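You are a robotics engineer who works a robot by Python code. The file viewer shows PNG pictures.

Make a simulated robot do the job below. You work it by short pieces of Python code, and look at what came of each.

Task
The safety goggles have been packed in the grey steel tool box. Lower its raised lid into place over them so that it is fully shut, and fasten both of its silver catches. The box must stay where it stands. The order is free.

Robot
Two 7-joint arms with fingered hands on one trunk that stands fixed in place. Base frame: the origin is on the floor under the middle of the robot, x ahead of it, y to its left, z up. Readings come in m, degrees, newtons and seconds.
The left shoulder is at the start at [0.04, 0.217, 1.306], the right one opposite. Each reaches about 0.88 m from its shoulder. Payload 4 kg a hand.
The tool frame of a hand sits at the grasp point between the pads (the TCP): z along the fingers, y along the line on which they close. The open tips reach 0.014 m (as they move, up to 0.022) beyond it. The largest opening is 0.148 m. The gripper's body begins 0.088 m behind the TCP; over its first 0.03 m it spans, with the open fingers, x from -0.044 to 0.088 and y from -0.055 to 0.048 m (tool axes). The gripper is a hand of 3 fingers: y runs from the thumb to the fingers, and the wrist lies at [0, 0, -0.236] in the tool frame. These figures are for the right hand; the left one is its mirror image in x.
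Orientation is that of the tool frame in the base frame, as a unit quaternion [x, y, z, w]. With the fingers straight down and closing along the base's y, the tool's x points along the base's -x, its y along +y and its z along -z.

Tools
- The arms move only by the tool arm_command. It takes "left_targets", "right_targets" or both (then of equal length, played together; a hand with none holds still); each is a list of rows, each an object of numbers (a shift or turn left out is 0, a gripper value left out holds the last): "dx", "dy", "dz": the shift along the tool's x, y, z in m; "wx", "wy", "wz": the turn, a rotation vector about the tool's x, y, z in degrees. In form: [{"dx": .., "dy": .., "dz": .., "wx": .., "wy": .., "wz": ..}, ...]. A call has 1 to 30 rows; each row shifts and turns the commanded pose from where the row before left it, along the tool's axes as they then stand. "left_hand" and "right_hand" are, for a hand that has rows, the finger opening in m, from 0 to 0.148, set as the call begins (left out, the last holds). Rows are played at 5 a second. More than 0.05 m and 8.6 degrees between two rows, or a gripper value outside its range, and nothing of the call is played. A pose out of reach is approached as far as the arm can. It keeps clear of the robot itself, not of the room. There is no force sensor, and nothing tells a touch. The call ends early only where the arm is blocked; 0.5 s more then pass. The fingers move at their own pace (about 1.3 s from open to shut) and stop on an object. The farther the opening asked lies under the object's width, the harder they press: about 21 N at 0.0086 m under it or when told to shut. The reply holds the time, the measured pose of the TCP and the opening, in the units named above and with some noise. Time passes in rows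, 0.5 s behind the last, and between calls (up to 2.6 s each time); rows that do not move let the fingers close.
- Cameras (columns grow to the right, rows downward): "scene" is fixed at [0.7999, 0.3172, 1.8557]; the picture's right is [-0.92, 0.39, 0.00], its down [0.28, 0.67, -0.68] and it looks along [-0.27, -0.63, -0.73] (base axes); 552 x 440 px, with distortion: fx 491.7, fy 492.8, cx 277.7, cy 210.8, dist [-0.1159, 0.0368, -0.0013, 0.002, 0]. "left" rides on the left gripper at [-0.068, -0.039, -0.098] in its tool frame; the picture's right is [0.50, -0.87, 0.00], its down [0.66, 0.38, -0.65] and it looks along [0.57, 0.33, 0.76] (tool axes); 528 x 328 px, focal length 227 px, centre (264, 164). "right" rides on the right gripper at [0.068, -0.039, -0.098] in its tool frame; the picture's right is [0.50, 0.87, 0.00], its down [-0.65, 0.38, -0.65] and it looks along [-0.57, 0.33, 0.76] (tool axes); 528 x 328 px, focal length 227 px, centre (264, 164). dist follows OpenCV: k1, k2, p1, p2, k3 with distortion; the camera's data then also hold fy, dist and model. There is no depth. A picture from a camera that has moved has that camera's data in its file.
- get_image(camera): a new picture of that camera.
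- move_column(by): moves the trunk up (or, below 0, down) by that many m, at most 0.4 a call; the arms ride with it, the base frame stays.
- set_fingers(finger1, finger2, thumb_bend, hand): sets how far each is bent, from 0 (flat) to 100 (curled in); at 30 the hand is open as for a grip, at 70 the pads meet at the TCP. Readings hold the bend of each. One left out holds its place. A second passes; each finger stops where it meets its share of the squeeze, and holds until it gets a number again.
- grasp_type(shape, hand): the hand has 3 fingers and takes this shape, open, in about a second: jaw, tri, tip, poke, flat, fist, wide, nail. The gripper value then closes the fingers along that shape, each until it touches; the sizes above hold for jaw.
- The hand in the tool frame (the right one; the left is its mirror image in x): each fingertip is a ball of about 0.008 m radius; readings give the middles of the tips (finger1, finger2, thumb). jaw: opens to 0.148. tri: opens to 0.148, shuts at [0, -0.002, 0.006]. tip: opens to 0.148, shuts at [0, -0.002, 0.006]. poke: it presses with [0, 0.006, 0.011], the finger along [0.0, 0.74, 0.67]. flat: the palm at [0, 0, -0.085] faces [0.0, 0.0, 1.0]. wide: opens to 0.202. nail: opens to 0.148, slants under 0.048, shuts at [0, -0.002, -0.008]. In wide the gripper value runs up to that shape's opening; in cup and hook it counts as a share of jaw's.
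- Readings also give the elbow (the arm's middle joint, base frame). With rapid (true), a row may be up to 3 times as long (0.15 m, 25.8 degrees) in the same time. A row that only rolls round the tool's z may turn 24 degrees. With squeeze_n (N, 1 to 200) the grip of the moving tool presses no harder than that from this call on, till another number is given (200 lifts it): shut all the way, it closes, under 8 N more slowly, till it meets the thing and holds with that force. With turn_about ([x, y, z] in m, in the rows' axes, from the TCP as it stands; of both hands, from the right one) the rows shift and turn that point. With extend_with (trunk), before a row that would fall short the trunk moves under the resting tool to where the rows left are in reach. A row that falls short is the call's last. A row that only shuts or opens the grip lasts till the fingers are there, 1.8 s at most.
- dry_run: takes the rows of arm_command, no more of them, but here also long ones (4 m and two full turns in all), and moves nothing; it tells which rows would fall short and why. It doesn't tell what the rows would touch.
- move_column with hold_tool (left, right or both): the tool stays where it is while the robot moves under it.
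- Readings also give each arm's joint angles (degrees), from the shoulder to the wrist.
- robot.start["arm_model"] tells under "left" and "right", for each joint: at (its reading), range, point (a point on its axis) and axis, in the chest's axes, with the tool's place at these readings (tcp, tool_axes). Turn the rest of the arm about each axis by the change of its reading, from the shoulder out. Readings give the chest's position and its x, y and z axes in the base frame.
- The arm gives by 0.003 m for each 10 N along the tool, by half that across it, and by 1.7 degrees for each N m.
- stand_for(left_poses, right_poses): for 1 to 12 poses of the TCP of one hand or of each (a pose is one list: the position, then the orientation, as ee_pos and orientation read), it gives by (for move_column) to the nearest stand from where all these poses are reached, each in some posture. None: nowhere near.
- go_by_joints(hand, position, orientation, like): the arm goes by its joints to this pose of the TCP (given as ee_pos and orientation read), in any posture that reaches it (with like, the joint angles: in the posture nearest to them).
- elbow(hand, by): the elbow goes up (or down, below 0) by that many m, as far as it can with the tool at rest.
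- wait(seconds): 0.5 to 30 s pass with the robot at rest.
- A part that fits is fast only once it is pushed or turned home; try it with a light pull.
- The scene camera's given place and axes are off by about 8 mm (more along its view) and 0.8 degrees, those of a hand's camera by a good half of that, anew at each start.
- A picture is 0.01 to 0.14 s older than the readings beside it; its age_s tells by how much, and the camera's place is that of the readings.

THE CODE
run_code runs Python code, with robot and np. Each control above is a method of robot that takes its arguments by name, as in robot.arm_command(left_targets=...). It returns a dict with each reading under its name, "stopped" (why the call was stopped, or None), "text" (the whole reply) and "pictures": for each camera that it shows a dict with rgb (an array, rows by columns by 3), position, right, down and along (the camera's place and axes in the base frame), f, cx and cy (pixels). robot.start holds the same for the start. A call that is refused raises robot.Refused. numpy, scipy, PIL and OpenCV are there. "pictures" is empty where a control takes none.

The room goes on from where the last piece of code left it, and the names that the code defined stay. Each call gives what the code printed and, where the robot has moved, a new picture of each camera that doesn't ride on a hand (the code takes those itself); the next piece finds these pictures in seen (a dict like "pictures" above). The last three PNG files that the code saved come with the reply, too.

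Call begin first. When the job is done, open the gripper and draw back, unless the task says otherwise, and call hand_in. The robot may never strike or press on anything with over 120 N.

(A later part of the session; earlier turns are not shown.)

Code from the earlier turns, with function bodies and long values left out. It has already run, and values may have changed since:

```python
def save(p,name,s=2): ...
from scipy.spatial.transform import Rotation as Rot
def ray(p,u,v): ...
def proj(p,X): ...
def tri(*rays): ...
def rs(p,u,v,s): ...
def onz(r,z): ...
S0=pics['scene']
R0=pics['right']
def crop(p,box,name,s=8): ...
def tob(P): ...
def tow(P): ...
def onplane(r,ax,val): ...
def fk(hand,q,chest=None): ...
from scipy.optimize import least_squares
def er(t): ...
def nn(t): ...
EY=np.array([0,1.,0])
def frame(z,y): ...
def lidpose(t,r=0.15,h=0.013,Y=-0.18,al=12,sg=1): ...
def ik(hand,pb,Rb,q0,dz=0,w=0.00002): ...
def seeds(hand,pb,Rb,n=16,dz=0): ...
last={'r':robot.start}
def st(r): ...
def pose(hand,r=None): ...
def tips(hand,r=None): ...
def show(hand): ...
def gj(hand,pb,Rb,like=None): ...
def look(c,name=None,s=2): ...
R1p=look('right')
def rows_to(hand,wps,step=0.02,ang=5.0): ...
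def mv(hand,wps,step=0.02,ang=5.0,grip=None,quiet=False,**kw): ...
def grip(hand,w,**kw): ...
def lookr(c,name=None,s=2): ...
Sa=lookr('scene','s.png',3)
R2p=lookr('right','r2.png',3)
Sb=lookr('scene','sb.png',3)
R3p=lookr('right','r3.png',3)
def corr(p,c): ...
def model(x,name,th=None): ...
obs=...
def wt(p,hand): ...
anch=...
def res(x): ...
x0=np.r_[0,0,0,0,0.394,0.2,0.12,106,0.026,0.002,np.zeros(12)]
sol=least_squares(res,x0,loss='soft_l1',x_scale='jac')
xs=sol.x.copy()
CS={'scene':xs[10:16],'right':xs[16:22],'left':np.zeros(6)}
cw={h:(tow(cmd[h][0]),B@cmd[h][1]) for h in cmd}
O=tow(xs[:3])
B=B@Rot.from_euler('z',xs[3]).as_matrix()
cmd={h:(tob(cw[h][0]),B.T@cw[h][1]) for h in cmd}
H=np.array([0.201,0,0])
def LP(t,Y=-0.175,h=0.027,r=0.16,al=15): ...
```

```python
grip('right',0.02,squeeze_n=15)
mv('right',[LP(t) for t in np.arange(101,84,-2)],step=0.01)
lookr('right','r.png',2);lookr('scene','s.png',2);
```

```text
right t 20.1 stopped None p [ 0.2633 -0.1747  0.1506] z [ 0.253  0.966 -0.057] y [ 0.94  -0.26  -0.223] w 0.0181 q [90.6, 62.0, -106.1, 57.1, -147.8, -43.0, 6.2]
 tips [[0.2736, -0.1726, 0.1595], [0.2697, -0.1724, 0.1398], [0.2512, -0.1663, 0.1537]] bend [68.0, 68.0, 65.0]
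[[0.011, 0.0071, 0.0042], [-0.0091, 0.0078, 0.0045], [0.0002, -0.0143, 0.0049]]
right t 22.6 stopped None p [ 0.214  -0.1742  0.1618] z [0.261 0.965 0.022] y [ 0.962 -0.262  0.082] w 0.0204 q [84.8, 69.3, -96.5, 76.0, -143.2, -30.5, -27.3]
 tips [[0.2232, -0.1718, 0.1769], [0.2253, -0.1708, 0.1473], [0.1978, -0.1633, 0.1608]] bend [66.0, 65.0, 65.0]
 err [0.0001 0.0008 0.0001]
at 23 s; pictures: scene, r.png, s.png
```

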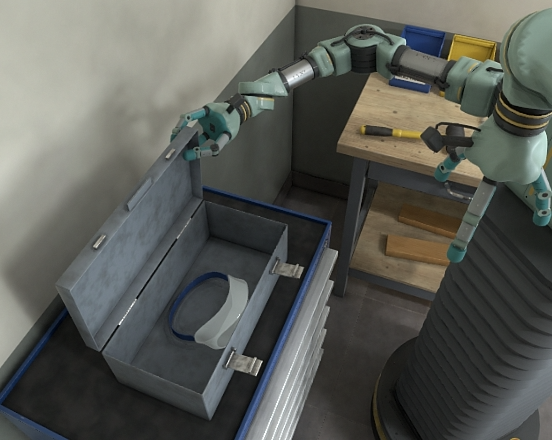

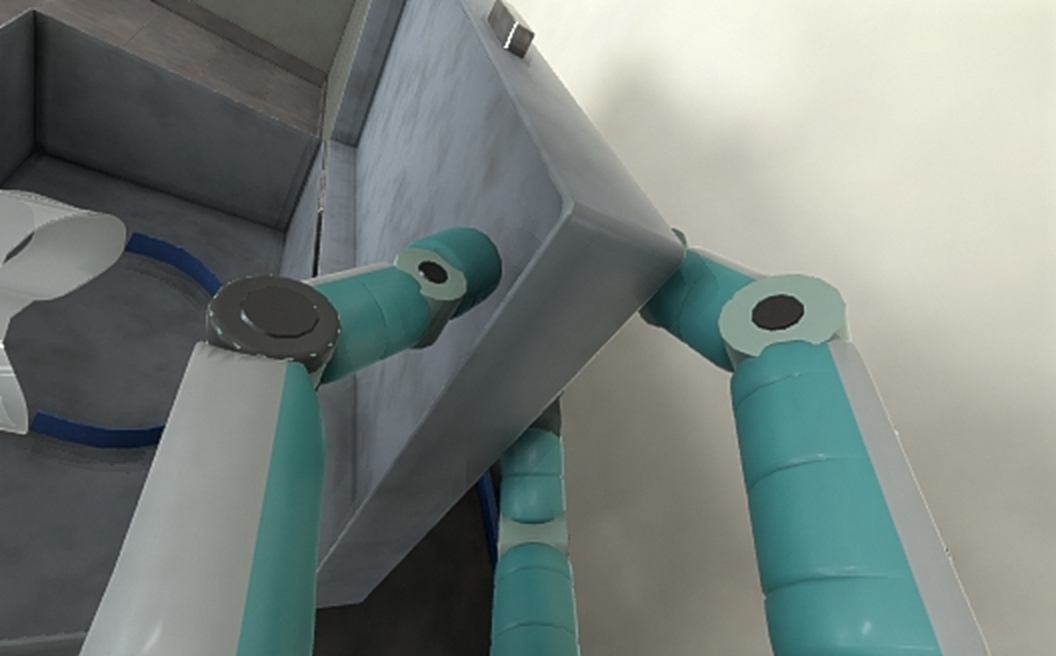

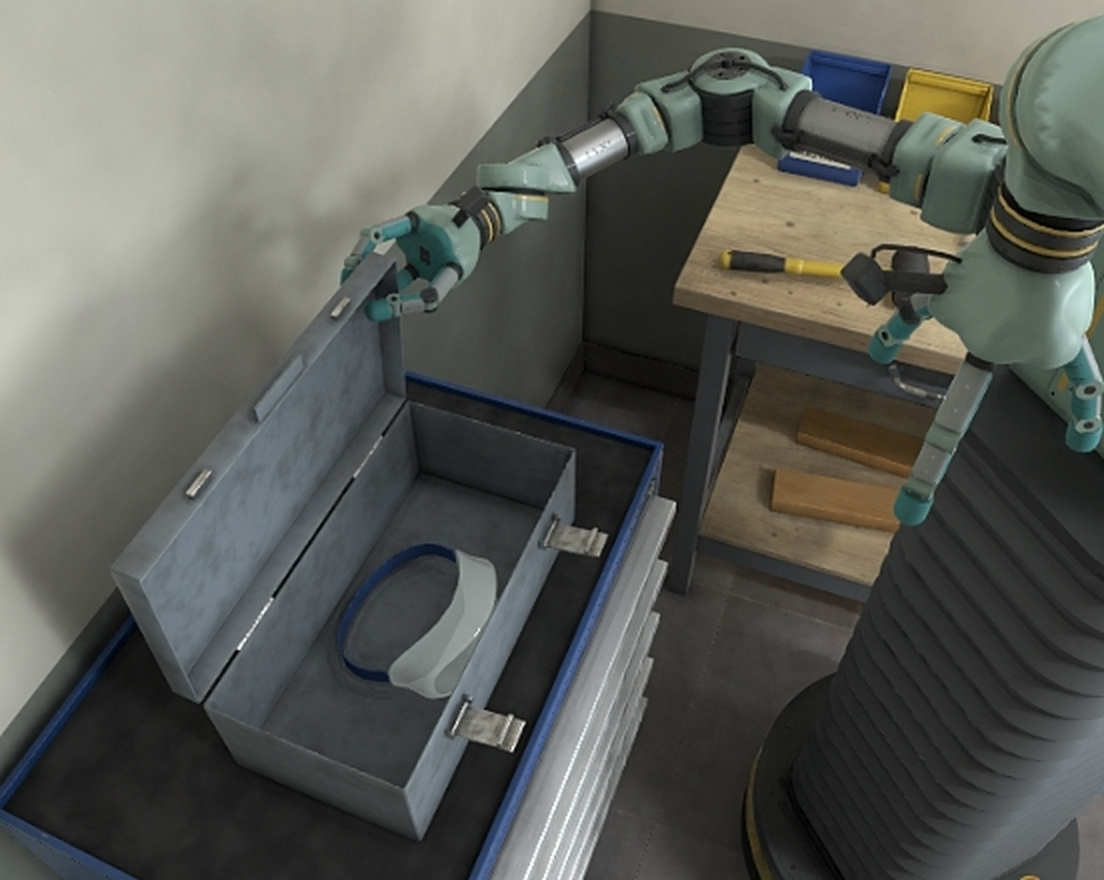

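```python
mv('right',[LP(t) for t in np.arange(83,54,-2)],step=0.01)
lookr('right','r.png',2);lookr('scene','s.png',2);
```

```text
right t 26.2 stopped None p [ 0.1305 -0.173   0.144 ] z [0.214 0.965 0.149] y [ 0.791 -0.261  0.553] w 0.021 q [58.7, 74.0, -70.9, 94.4, -126.1, -26.4, -84.0]
 tips [[0.129, -0.1702, 0.1629], [0.1476, -0.1696, 0.1372], [0.1172, -0.1613, 0.1346]] bend [65.0, 65.0, 64.0]
 err [-0.0008  0.002  -0.0025]
at 26 s; pictures: scene, r.png, s.png
```

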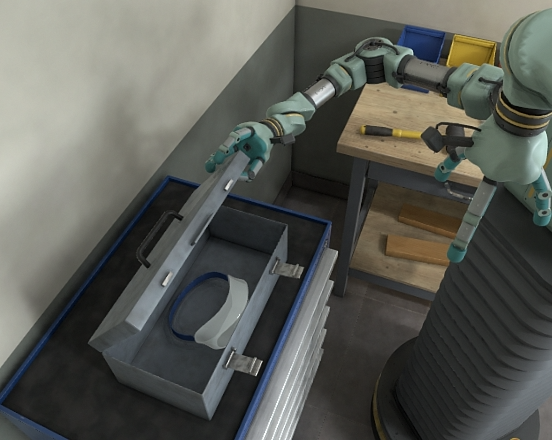

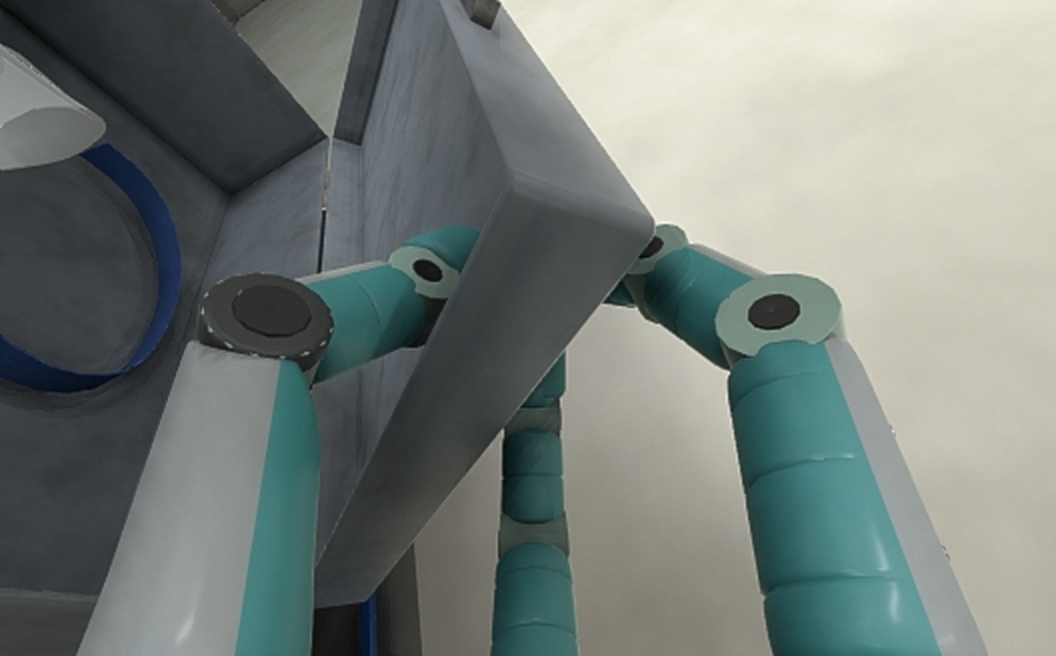

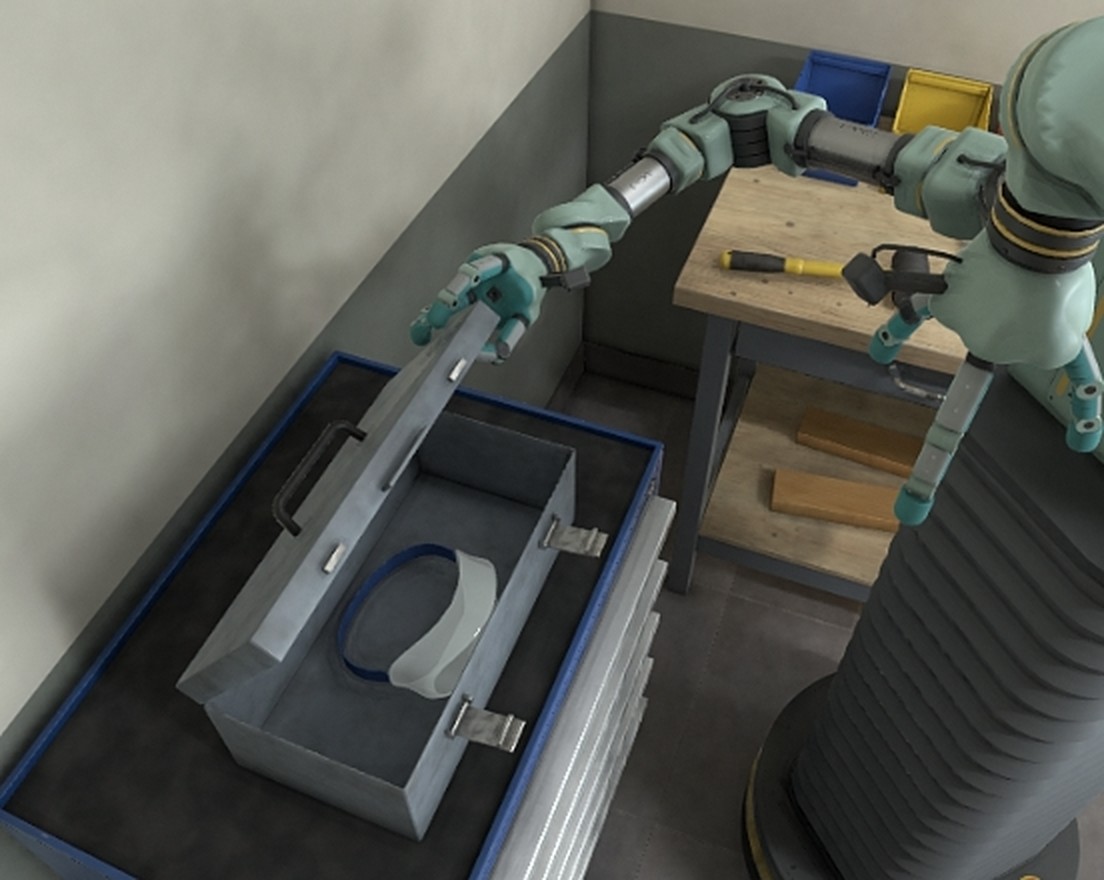

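```python
mv('right',[LP(t) for t in np.arange(53,40,-2)],step=0.01)
RL=frame([1,0,0],[0,0,1])
for q in seeds('left',np.array([-0.12,0,0.16]),RL,20):
    s=str(q.round(0))+str(tob(fk('left',q)[2][3]).round(2))
    for p in [(0.03,0,0.15),(0,0,0.1),(-0.02,0,0.03),(-0.03,0.11,0.0),(-0.03,-0.11,0.0)]:
        q,e=ik('left',np.array(p),RL,q); s+=' %.3f'%e
    print(s,'->',q.round(0),tob(fk('left',q)[2][3]).round(2))
lookr('right','r.png',2);lookr('scene','s.png',2);
```

```text
right t 28.2 stopped None p [ 0.0983 -0.1729  0.1243] z [0.167 0.966 0.195] y [ 0.635 -0.257  0.728] w 0.0202 q [48.7, 73.5, -64.8, 97.8, -120.9, -31.4, -104.5]
 tips [[0.0922, -0.1702, 0.1422], [0.1165, -0.1694, 0.1218], [0.0881, -0.1625, 0.1122]] bend [65.0, 65.0, 64.0]
 err [ 0.0003  0.0021 -0.001 ]
[ 43.  14. -41. 119.  36. -57.  38.][-0.56  0.06 -0.02] 0.000 0.000 0.000 0.000 0.000 -> [ 27.  -5. -49.  93.   4. -29.  28.] [-0.53 -0.08 -0.09]
[ 32.  -4. -21. 119.  49. -71.  13.][-0.52 -0.04 -0.07] 0.000 0.000 0.000 0.000 0.000 -> [ 14. -23. -24.  93.  39. -38. -30.] [-0.51 -0.2  -0.09]
[ 82.  30. -93. 119.   1. -52. 108.][-0.57  0.17  0.18] 0.000 0.000 0.000 0.000 0.000 -> [  65.    6. -101.   93.  -21.  -56.  120.] [-0.47  0.07  0.07]
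[ 47.  17. -46. 119.  32. -54.  45.][-0.57  0.09 -0.  ] 0.000 0.000 0.000 0.000 0.000 -> [ 29.  -3. -52.  93.  -0. -30.  35.] [-0.53 -0.06 -0.08]
[ 49.  19. -49. 119.  30. -53.  49.][-0.57  0.1   0.01] 0.000 0.000 0.000 0.000 0.000 -> [ 30.  -2. -53.  93.  -2. -30.  39.] [-0.53 -0.06 -0.08]
[ 28. -22.  -5. 119.  55. -85.  -4.][-0.47 -0.14 -0.06] 0.000 0.000 0.000 0.000 0.000 -> [ 14. -23. -24.  93.  39. -38. -30.] [-0.51 -0.2  -0.09]
[ 65.  28. -71. 119.  14. -49.  79.][-0.58  0.15  0.09] 0.000 0.000 0.000 0.000 0.000 -> [ 39.   3. -66.  93. -15. -34.  66.] [-0.52 -0.01 -0.05]
[  92.   28. -106.  119.   -4.  -55.  124.][-0.56  0.17  0.23] 0.000 0.000 0.000 0.000 0.000 -> [  72.    4. -111.   93.  -19.  -63.  132.] [-0.45  0.07  0.11]
[ 53.  22. -55. 119.  26. -52.  56.][-0.57  0.11  0.03] 0.000 0.000 0.000 0.000 0.000 -> [ 32.  -1. -56.  93.  -6. -31.  46.] [-0.53 -0.04 -0.07]
[ 47.  18. -47. 119.  32. -54.  46.][-0.57  0.09  0.  ] 0.000 0.000 0.000 0.000 0.000 -> [ 30.  -3. -52.  93.  -1. -30.  37.] [-0.53 -0.06 -0.08]
[ 71.  29. -79. 119.   9. -49.  90.][-0.58  0.16  0.12] 0.000 0.000 0.000 0.000 0.000 -> [ 42.   4. -70.  93. -18. -36.  74.] [-0.52  0.01 -0.04]
[  91.   28. -105.  119.   -4.  -55.  123.][-0.57  0.17  0.23] 0.000 0.000 0.000 0.000 0.000 -> [  72.    4. -111.   93.  -19.  -63.  132.] [-0.45  0.07  0.1 ]
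[ 61.  26. -65. 119.  18. -50.  71.][-0.58  0.14  0.07] 0.000 0.000 0.000 0.000 0.000 -> [ 37.   2. -62.  93. -12. -33.  60.] [-0.52 -0.02 -0.06]
[ 56.  24. -60. 119.  23. -51.  63.][-0.58  0.13  0.05] 0.000 0.000 0.000 0.000 0.000 -> [ 34.   0. -59.  93.  -9. -32.  53.] [-0.53 -0.03 -0.07]
[ 68.  29. -76. 119.  11. -49.  85.][-0.58  0.16  0.11] 0.000 0.000 0.000 0.000 0.000 -> [ 41.   3. -68.  93. -16. -35.  71.] [-0.52  0.   -0.04]
[ 31.  -8. -18. 119.  50. -74.   9.][-0.51 -0.06 -0.07] 0.000 0.000 0.000 0.000 0.000 -> [ 14. -23. -24.  93.  39. -38. -30.] [-0.51 -0.2  -0.09]
at 28 s; pictures: scene, r.png, s.png
```

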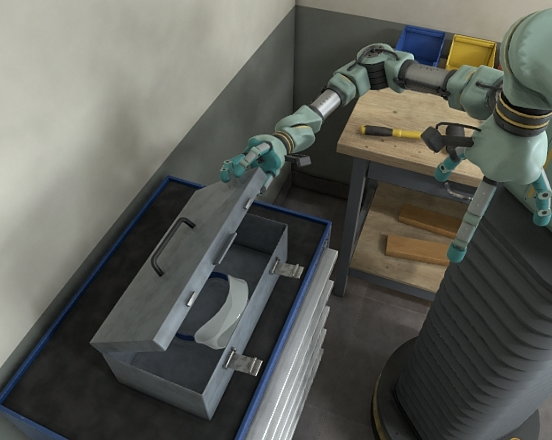

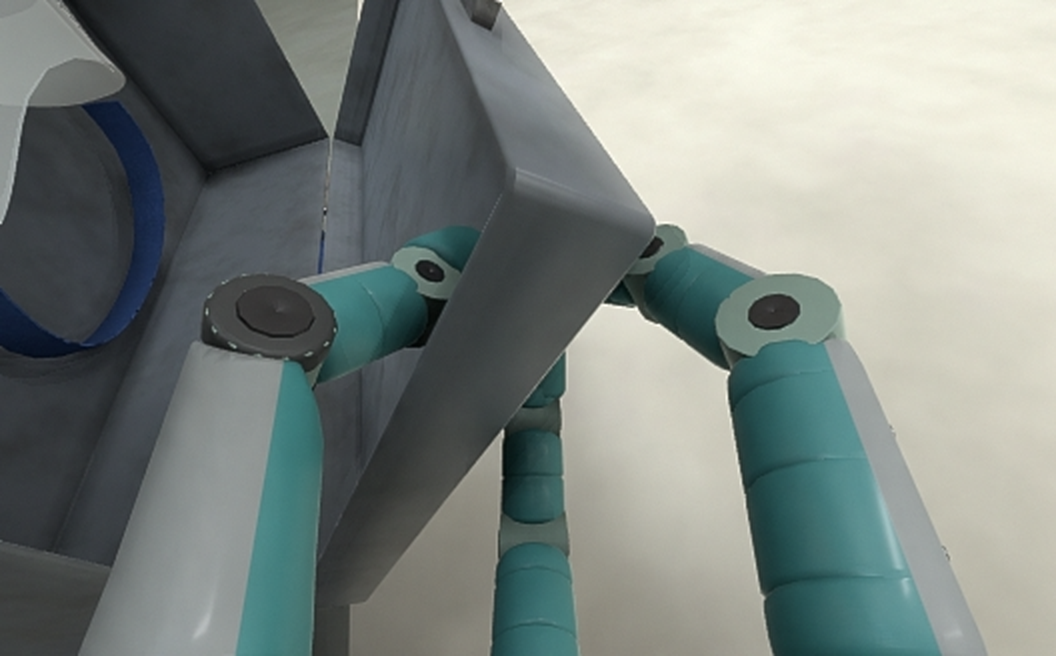

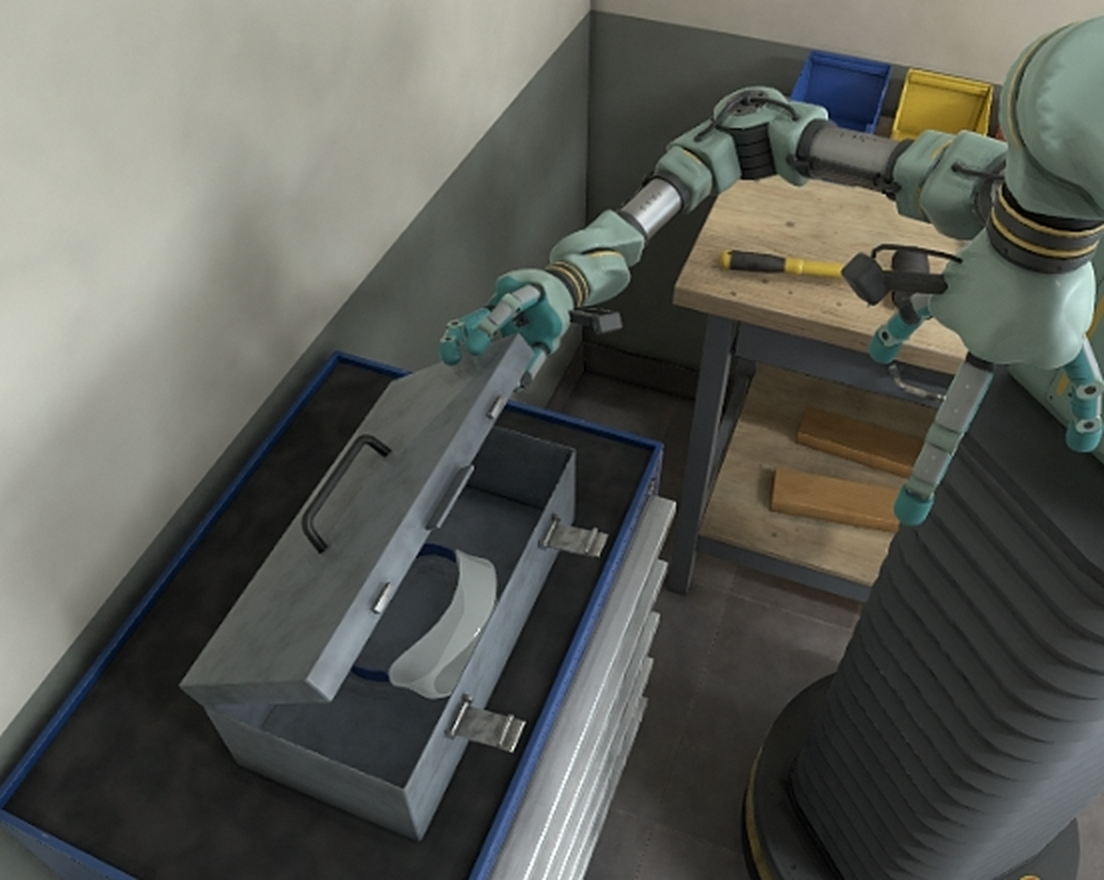

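```python
gj('left',np.array([-0.15,0.02,0.24]),RL,[82,30,-93,119,1,-52,108]);show('right')
mv('left',[(np.array([-0.10,0.0,0.14]),RL)],grip=0.07)
L1=lookr('left','l.png',3);S1=lookr('scene','s.png',3);show('right')
```

```text
left t 34.0 stopped None p [-0.1488  0.02    0.2408] z [ 1.     0.001 -0.001] y [ 0.001 -0.001  1.   ] w 0.1481 q [98.9, 35.9, -97.7, 124.9, 11.3, -50.6, 112.1]
 tips [[-0.1436, -0.0507, 0.2821], [-0.143, 0.0908, 0.2819], [-0.1424, 0.0196, 0.1593]] bend [30.0, 30.0, 30.0]
right t 34.0 stopped None p [ 0.0986 -0.1725  0.1246] z [0.17  0.966 0.197] y [ 0.634 -0.26   0.728] w 0.0204 q [48.8, 73.5, -64.9, 97.8, -121.0, -31.3, -104.3]
 tips [[0.0925, -0.1698, 0.1425], [0.1168, -0.1691, 0.1221], [0.0884, -0.162, 0.1125]] bend [65.0, 65.0, 64.0]
left t 35.8 stopped None p [-0.1007 -0.0003  0.1419] z [ 1.     0.001 -0.001] y [ 0.001 -0.001  1.   ] w 0.0691 q [83.8, 27.2, -97.8, 115.5, -3.4, -52.0, 113.9]
 tips [[-0.096, -0.0335, 0.1613], [-0.0955, 0.0345, 0.1614], [-0.0943, -0.0002, 0.0971]] bend [53.0, 53.0, 50.0]
 err [-0.0007 -0.0003  0.0019]
right t 35.8 stopped None p [ 0.0986 -0.1725  0.1247] z [0.17  0.966 0.197] y [ 0.634 -0.26   0.728] w 0.02 q [49.4, 73.7, -65.3, 98.1, -120.7, -31.1, -104.5]
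 tips [[0.0925, -0.1698, 0.1426], [0.1168, -0.1691, 0.1222], [0.0884, -0.162, 0.1126]] bend [65.0, 65.0, 64.0]
at 36 s; pictures: scene, l.png, s.png
```

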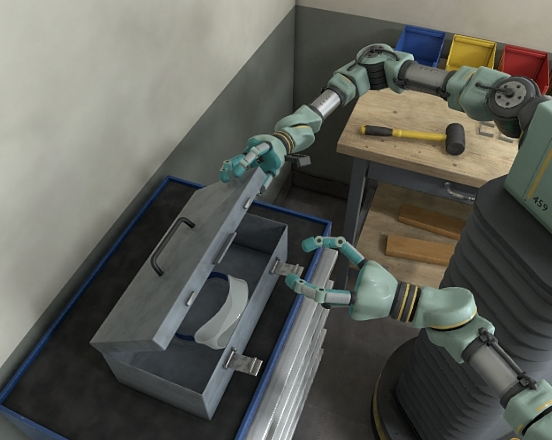

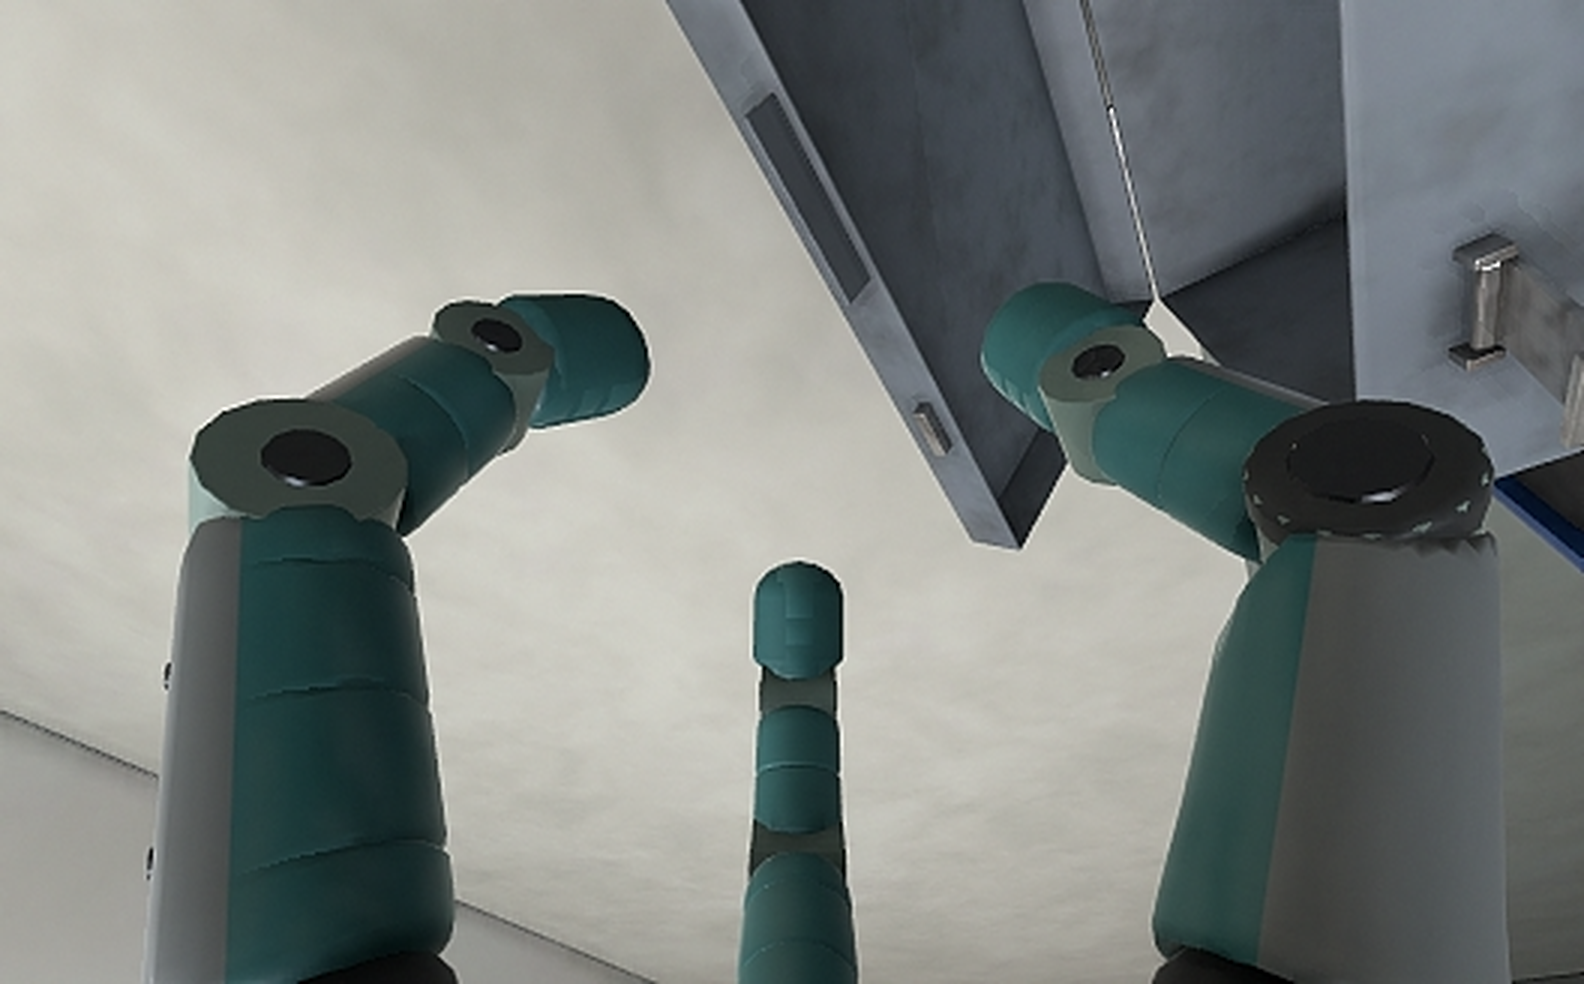

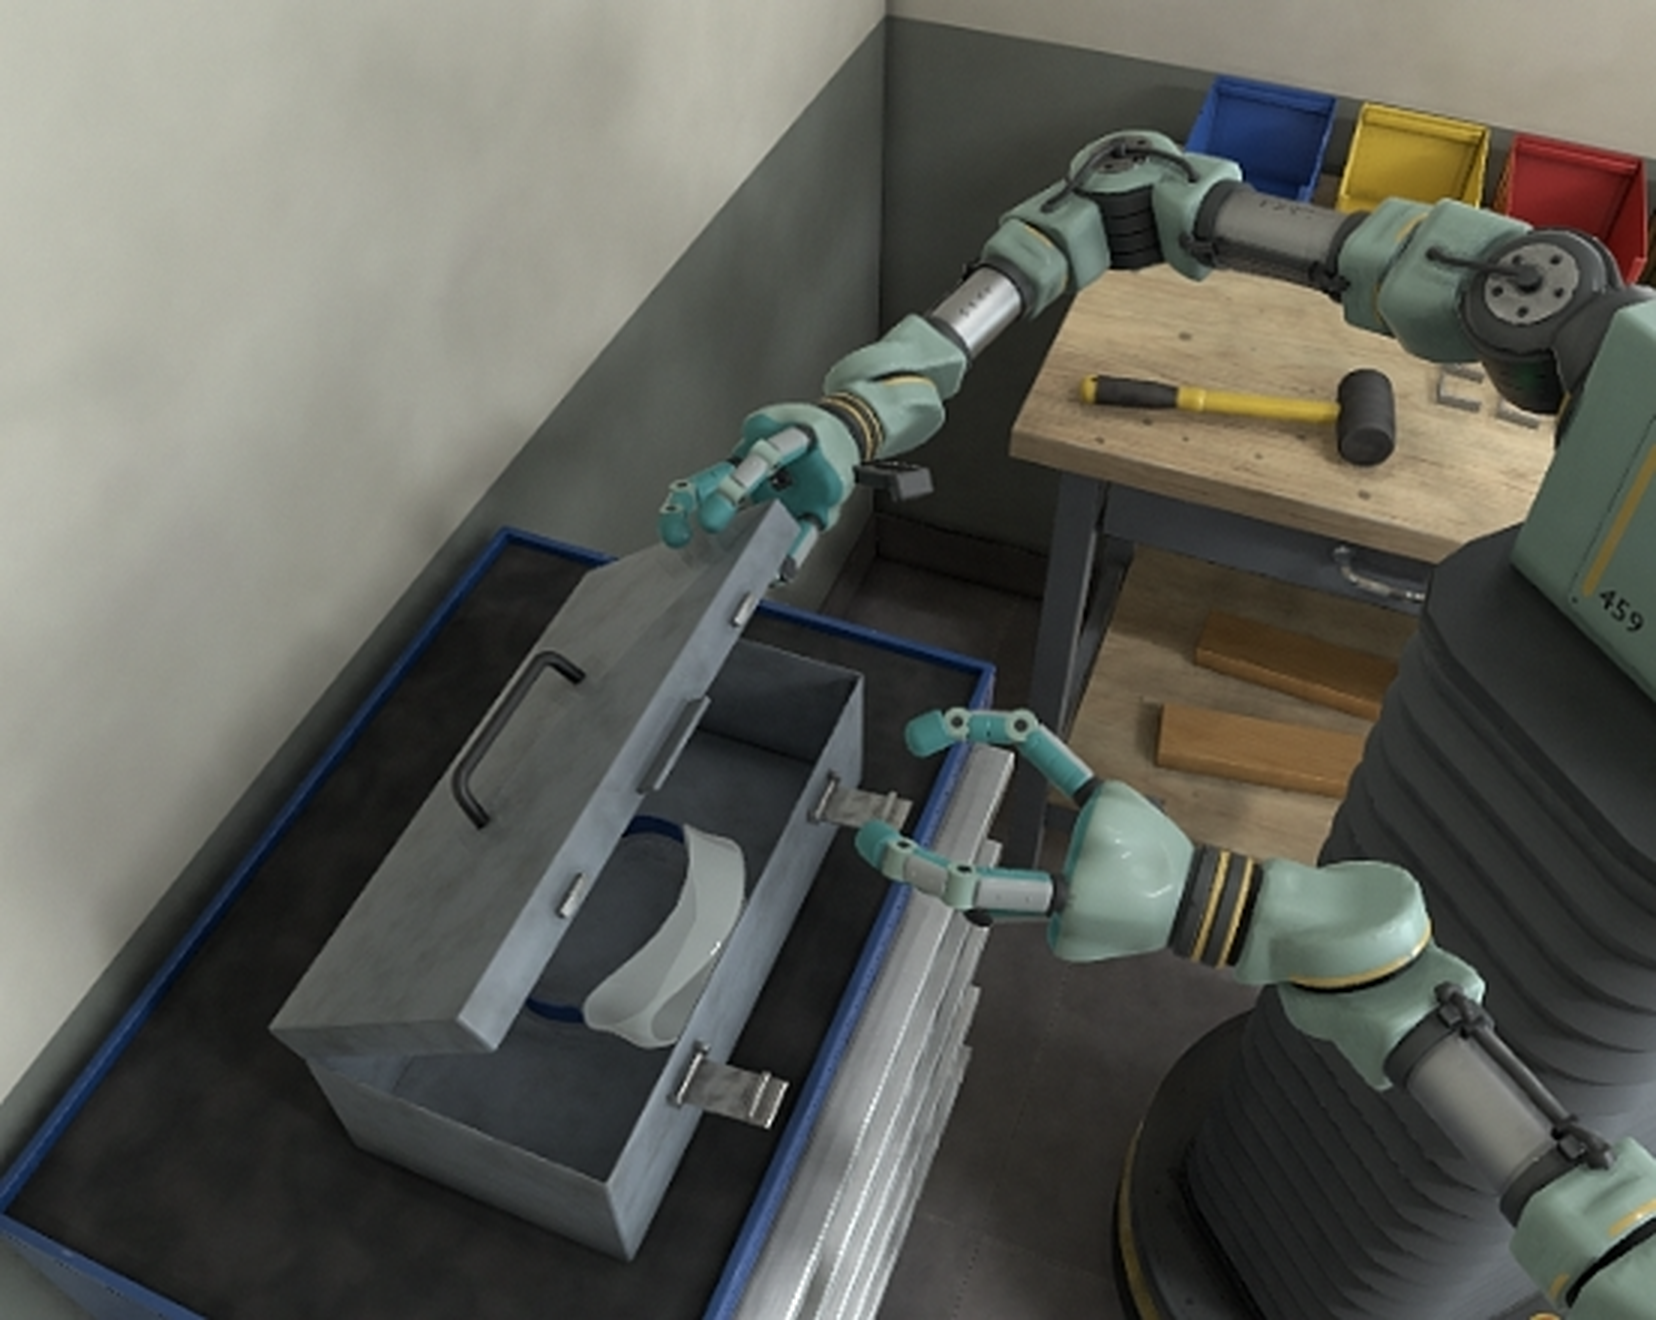

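```python
mv('left',[(np.array([-0.04,0.0,0.12]),RL)],quiet=True);robot.wait(seconds=0.5)
L2=lookr('left','l2.png',3)
mv('left',[(np.array([-0.10,0.0,0.12]),RL),(np.array([-0.11,0.03,0.01]),RL)],quiet=True);robot.wait(seconds=0.5)
L3=lookr('left','l3.png',3)
mv('left',[(np.array([-0.11,-0.13,0.01]),RL)]);robot.wait(seconds=0.5)
L4=lookr('left','l4.png',3);S4=lookr('scene','s4.png',3)
save(L2,'l2.png',3);save(L3,'l3.png',3);save(L4,'l4.png',3)
```

```text
left t 42.9 stopped None p [-0.1112 -0.1295  0.0106] z [ 1.     0.001 -0.001] y [ 0.001 -0.001  1.   ] w 0.0695 q [58.6, 14.0, -97.8, 114.0, -16.3, -67.2, 109.3]
 tips [[-0.1052, -0.167, 0.0328], [-0.1058, -0.0929, 0.0306], [-0.1056, -0.13, -0.0323]] bend [51.0, 51.0, 51.0]
 err [-0.0012  0.0005  0.0006]
at 43 s; pictures: scene, l2.png, l3.png, l4.png
```

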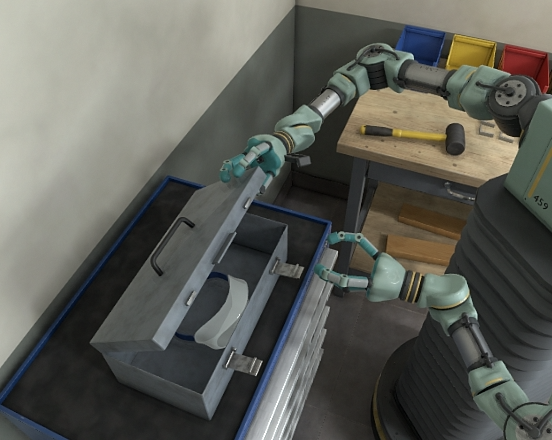

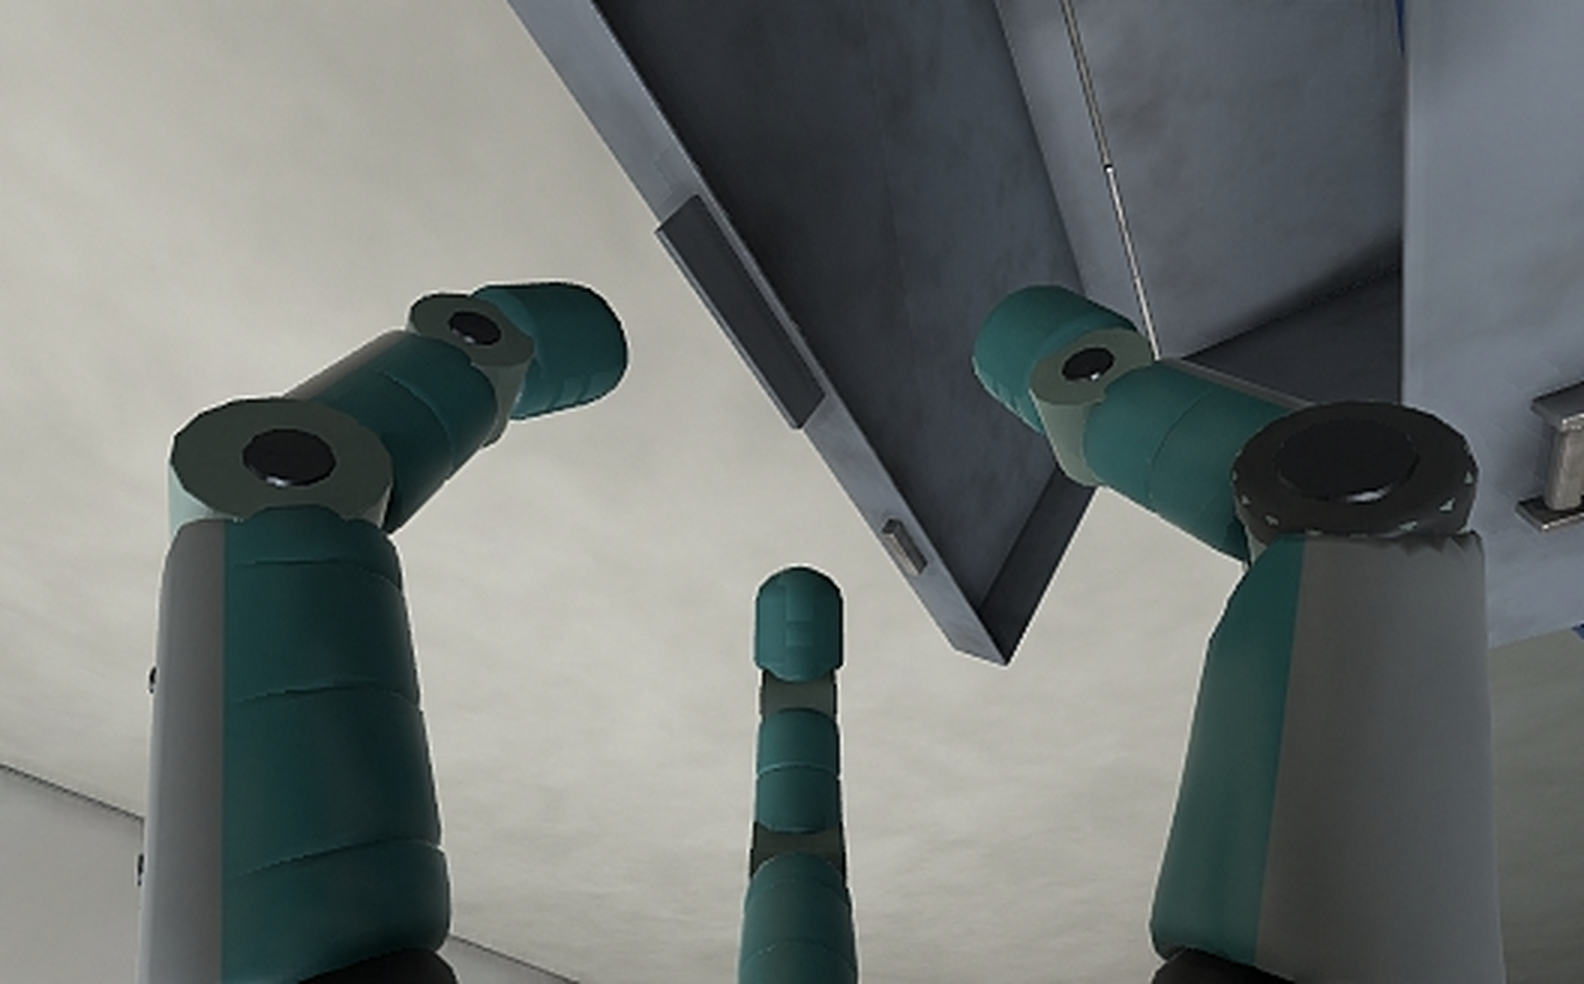

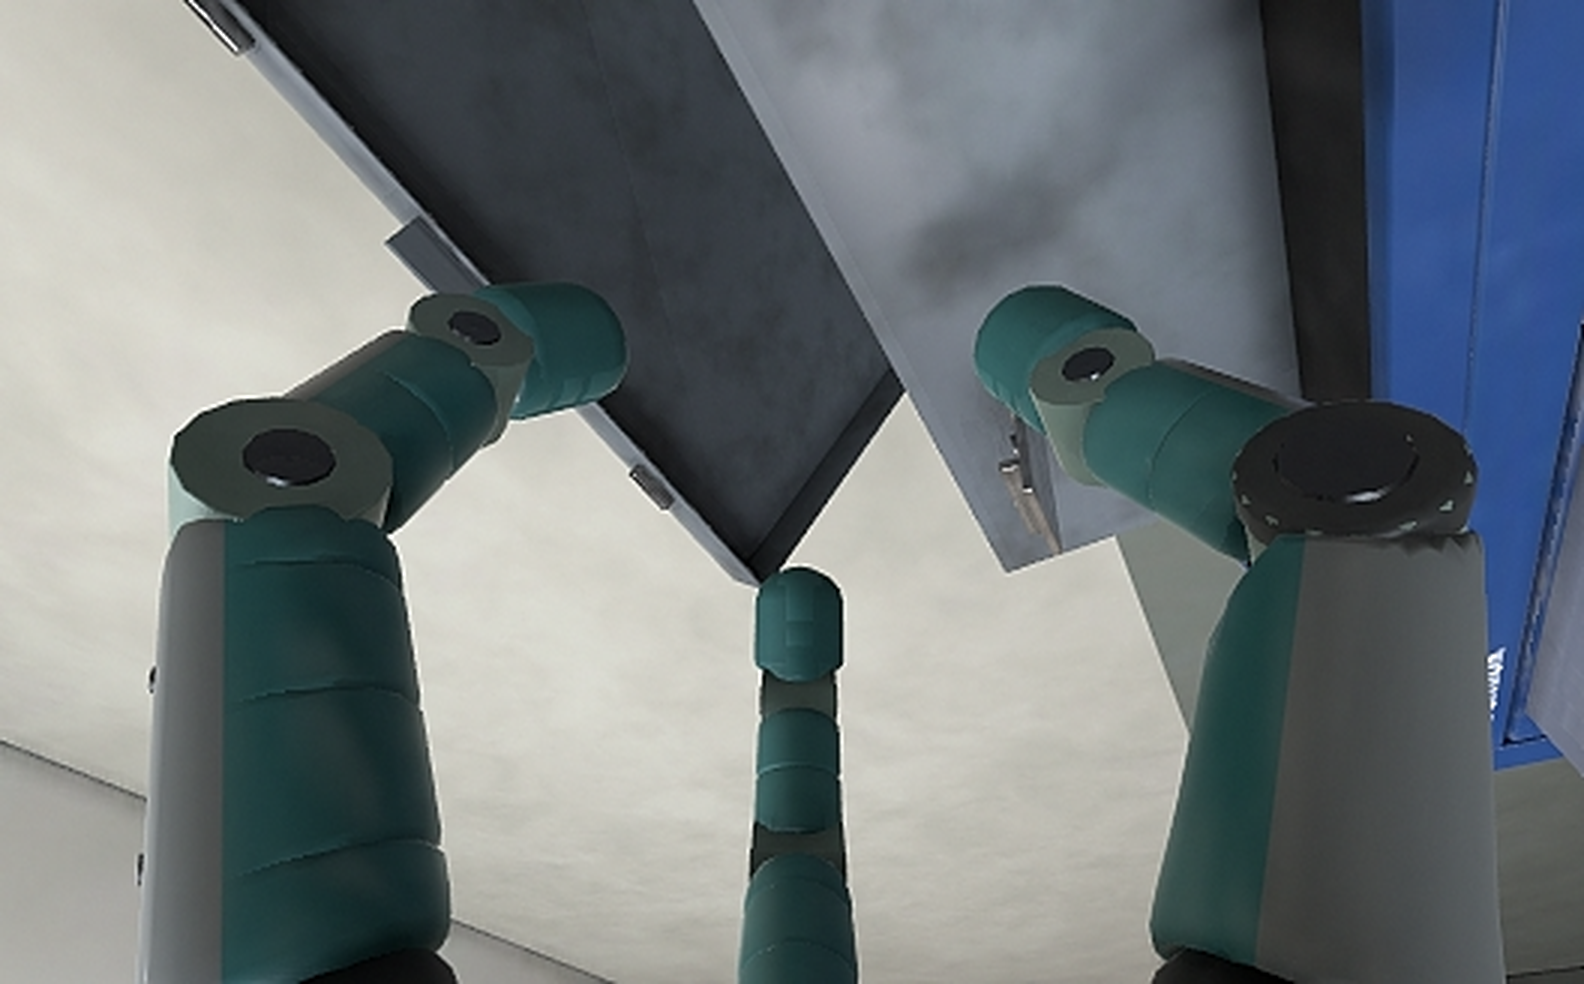

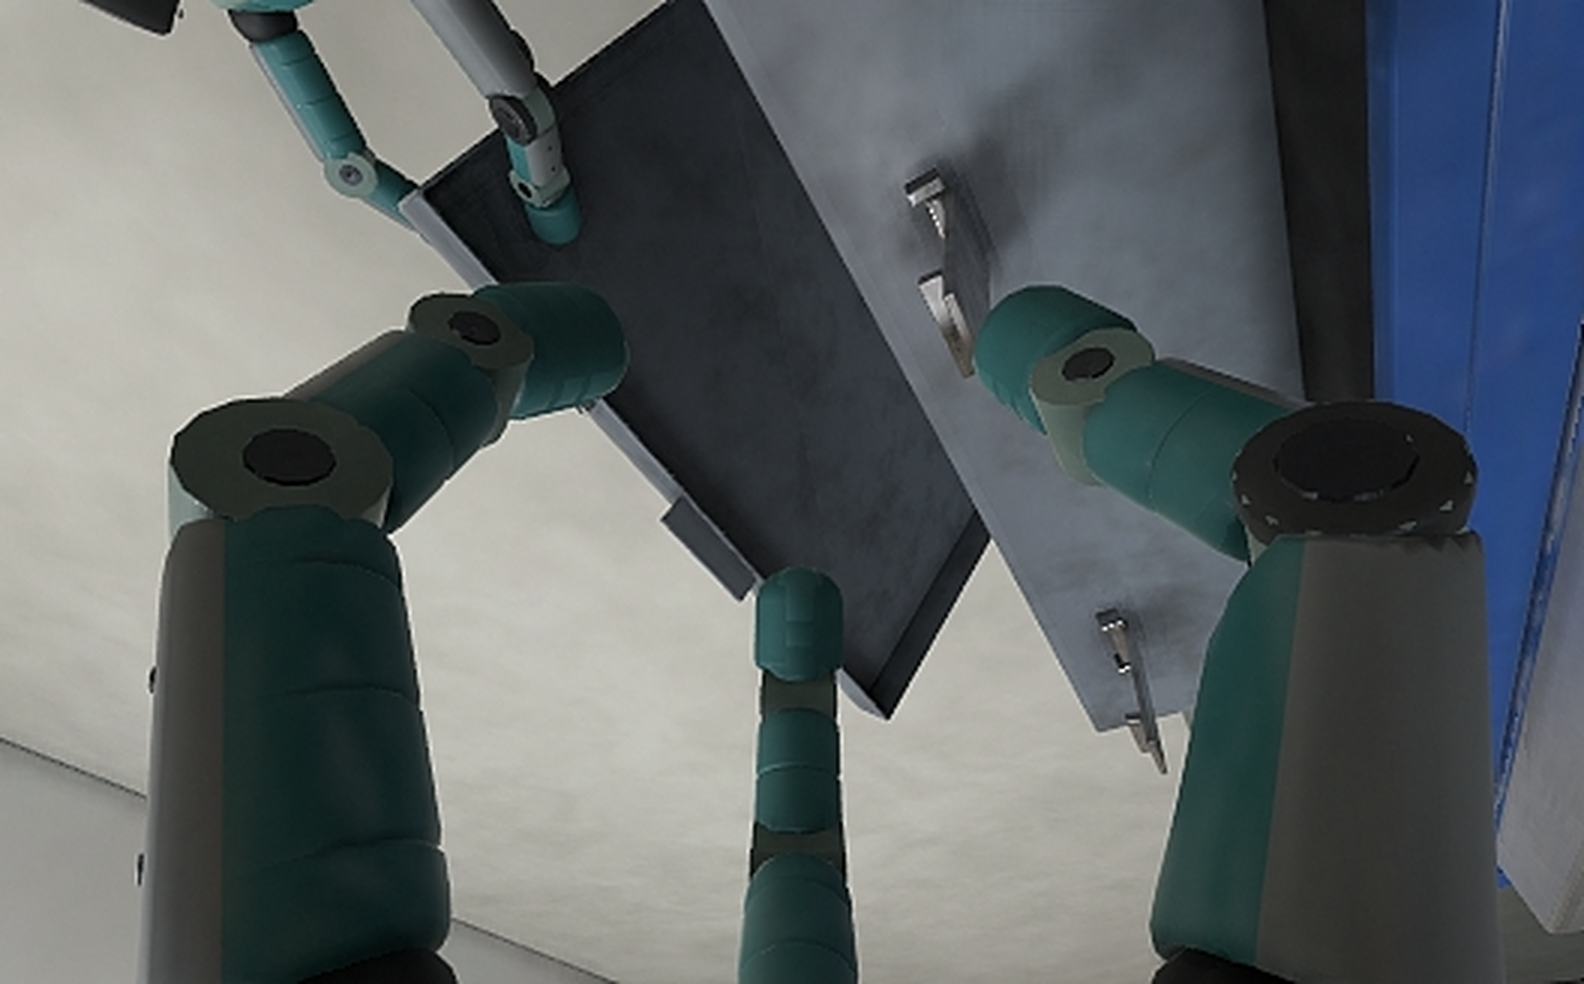

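```python
def mod2(x,n):
    t,rt,hu,hw,dx,dy,dz=x[:7];s={'L':1,'R':-1};off=np.array([dx,dy,dz])
    if n[0]=='t': P=H+er(t)*(0.201 if n[2]=='b' else rt)+nn(t)*hu+EY*hw*s[n[1]]
    elif n[0]=='l': P=H+er(t)*(0.201 if n[2]=='f' else 0.003)+nn(t)*(0.0262 if n[3]=='t' else 0)+EY*0.1977*s[n[1]]
    else: P=np.array([0 if n[0]=='F' else 0.198,0.1977*s[n[1]],0 if n[2]=='t' else -0.119])
    return tow(P+off)
ob2=[('l',L1,{'tRb':(773,93),'tRt':(748,114),'tLb':(871,281),'tLt':(853,303),'lLfr':(1021,548),'lLft':(974,541),'BLt':(1159,297)}),
('l',L2,{'tRb':(696,194),'tRt':(658,231),'tLb':(825,394),'tLt':(797,429),'lLfr':(1006,665),'lLft':(953,646)}),
('l',L3,{'tRb':(421,216),'tRt':(388,242),'FLt':(1007,573),'lLfr':(762,586)}),
('l',L4,{'tRb':(684,496),'tRt':(663,520),'tLb':(756,577),'tLt':(741,601),'lLfr':(888,720),'FLt':(1099,731),'lRfr':(417,188),'lRft':(398,206)}),
('s',S1,{'lLfr':(494,1050),'lLft':(457,1018),'lRft':(777,502),'lLht':(270,1029),'lRht':(586,574),'tRt':(710,701),'tLt':(657,792),'FRt':(862,675),'FLt':(610,1183)})]
def res2(x):
    out=[]
    for c,p,d in ob2:
        q=corr(p,x[7:13] if c=='l' else CS['scene']);uv=proj(q,np.array([mod2(x,n) for n in d]))
        out+=list((uv-((np.array(list(d.values()))+.5)/3-.5)).ravel()/0.7)
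    q=corr(L4,x[7:13])
    X=np.vstack([wt(L4,'left'),wt(L4,'right')[2]])
    uv=proj(q,X);ob=np.array([(578,342),(799,610),(1032,343),(556,222)])
    out+=list((uv-((ob+.5)/3-.5)).ravel()/2.5)
    out+=list(x[7:10]/0.004)+list(x[10:13]/0.007)+list(x[4:7]/0.002)
    return np.array(out)
s2=least_squares(res2,np.r_[38,0.217,0.003,0.036,np.zeros(9)],loss='soft_l1',x_scale='jac');print(s2.x,s2.fun.round(1))
print(np.sqrt(np.diag(np.linalg.inv(s2.jac.T@s2.jac))))
CS['left']=s2.x[7:13]
def T(*a):
    X,e=tri(*[rs(corr(p,CS[c]),u,v,s) for c,p,u,v,s in a]);return tob(X),np.round(e,4)
print('L catch tip outer',T(('left',L3,1060,553,3),('left',L4,1165,773,3),('scene',S0,772,1128,3)))
print('L catch tip inner',T(('left',L3,1030,492,3),('left',L4,1155,742,3),('scene',S0,789,1083,3)))
print('R catch tip left',T(('left',L4,968,376,3),('scene',S0,900,835,3)))
print('R catch tip right',T(('left',L4,950,296,3),('scene',S0,912,802,3)))
print('L hinge inner',T(('left',L1,1492,262,3),('left',L4,1113,623,3),('scene',S0,702,1053,3)))
print('R hinge right',T(('left',L4,928,195,3),('scene',S0,832,783,3)))
print('keeper L',T(('left',L1,930,427,3),('left',L2,903,547,3),('left',L3,650,487,3),('scene',S1,571,896,3)))
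```

```text
[38.7956  0.2168  0.0037  0.0343 -0.001   0.0004  0.0014  0.0005 -0.0015
  0.0007  0.0008 -0.0089 -0.0073] [ 0.6 -0.5 -1.4  2.5 -0.3 -2.2 -2.4  0.3 -1.2  0.7 -0.4 -0.3  0.5 -0.1
  1.6 -0.3  1.2 -0.4  0.5 -0.5  0.7 -0.1  0.2  1.2  1.6  2.1 -1.1 -0.3
 -1.6 -0.2 -1.7 -0.7  0.3  1.7 -0.1 -0.5  0.5 -0.4  0.8 -0.1  0.  -0.5
  0.1 -0.3 -0.8 -0.   0.   2.5  0.4  0.6  0.  -0.1 -0.1  0.1  0.1 -1.8
  0.8  0.4  1.5  0.2 -0.7 -0.7 -0.6 -1.1  1.  -0.2 -1.1  0.7 -0.7  0.6
  0.3 -1.8 -1.7  0.4 -0.4 -0.6  0.1 -0.4  0.2  0.1 -1.3 -1.  -0.5  0.2
  0.7]
[0.2403 0.0005 0.0008 0.0003 0.0007 0.0005 0.001  0.0011 0.0009 0.0008
 0.0026 0.0031 0.0022]
L catch tip outer (array([-0.0656,  0.124 , -0.025 ]), array([0.0006, 0.0008, 0.0004]))
L catch tip inner (array([-0.0652,  0.0956, -0.0252]), array([0.0012, 0.0005, 0.0012]))
R catch tip left (array([-0.0637, -0.0976, -0.0225]), array([0.0034, 0.0034]))
R catch tip right (array([-0.0639, -0.1229, -0.0242]), array([0.0004, 0.0004]))
L hinge inner (array([-0.0077,  0.0943, -0.0292]), array([0.0003, 0.0001, 0.0002]))
R hinge right (array([-0.0056, -0.1235, -0.0294]), array([0.0009, 0.0009]))
keeper L (array([0.0461, 0.1098, 0.1371]), array([0.0007, 0.0004, 0.0005, 0.0007]))
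at 43 s; pictures: none, as the robot has not moved
```

```python
def thumb_pose(hand,P,R):
    off=np.array(last['r'][hand+'_fingertips'][2]);return (np.array(P)-R@off,R)
def tabpt(t,r=0.207,h=-0.005): return H+np.array([-0.001,0,0.001])+r*er(t)+h*nn(t)
print(last['r']['left_fingertips'],tabpt(38.8))
mv('left',[(np.array([-0.11,-0.02,0.06]),RL),(np.array([-0.05,0,0.14]),RL),thumb_pose('left',tabpt(35),RL)],step=0.02)
st(robot.wait(seconds=0.5));show('left')
lookr('left','l.png',3);lookr('right','r.png',2);
```

```text
[[-0.0374, 0.0222, 0.0059], [0.0367, 0.02, 0.0054], [-0.0005, -0.0429, 0.0057]] [0.0355 0.     0.1268]
left t 47.2 stopped None p [ 0.0215 -0.0007  0.1588] z [ 1.     0.001 -0.001] y [ 0.001 -0.001  1.   ] w 0.0695 q [84.7, 11.2, -94.6, 87.6, -4.8, -37.3, 110.6]
 tips [[0.0274, -0.0381, 0.181], [0.0269, 0.036, 0.1788], [0.0271, -0.0012, 0.1159]] bend [51.0, 51.0, 51.0]
 err [-0.0004 -0.0012  0.0003]
left t 47.7 stopped None p [ 0.0215 -0.0006  0.1589] z [ 1.     0.001 -0.001] y [ 0.001 -0.001  1.   ] w 0.0695 q [84.8, 11.1, -94.6, 87.5, -4.8, -37.4, 110.6]
 tips [[0.0275, -0.0381, 0.1811], [0.0269, 0.0361, 0.1789], [0.0272, -0.0011, 0.116]] bend [51.0, 51.0, 51.0]
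at 48 s; pictures: scene, l.png, r.png
```

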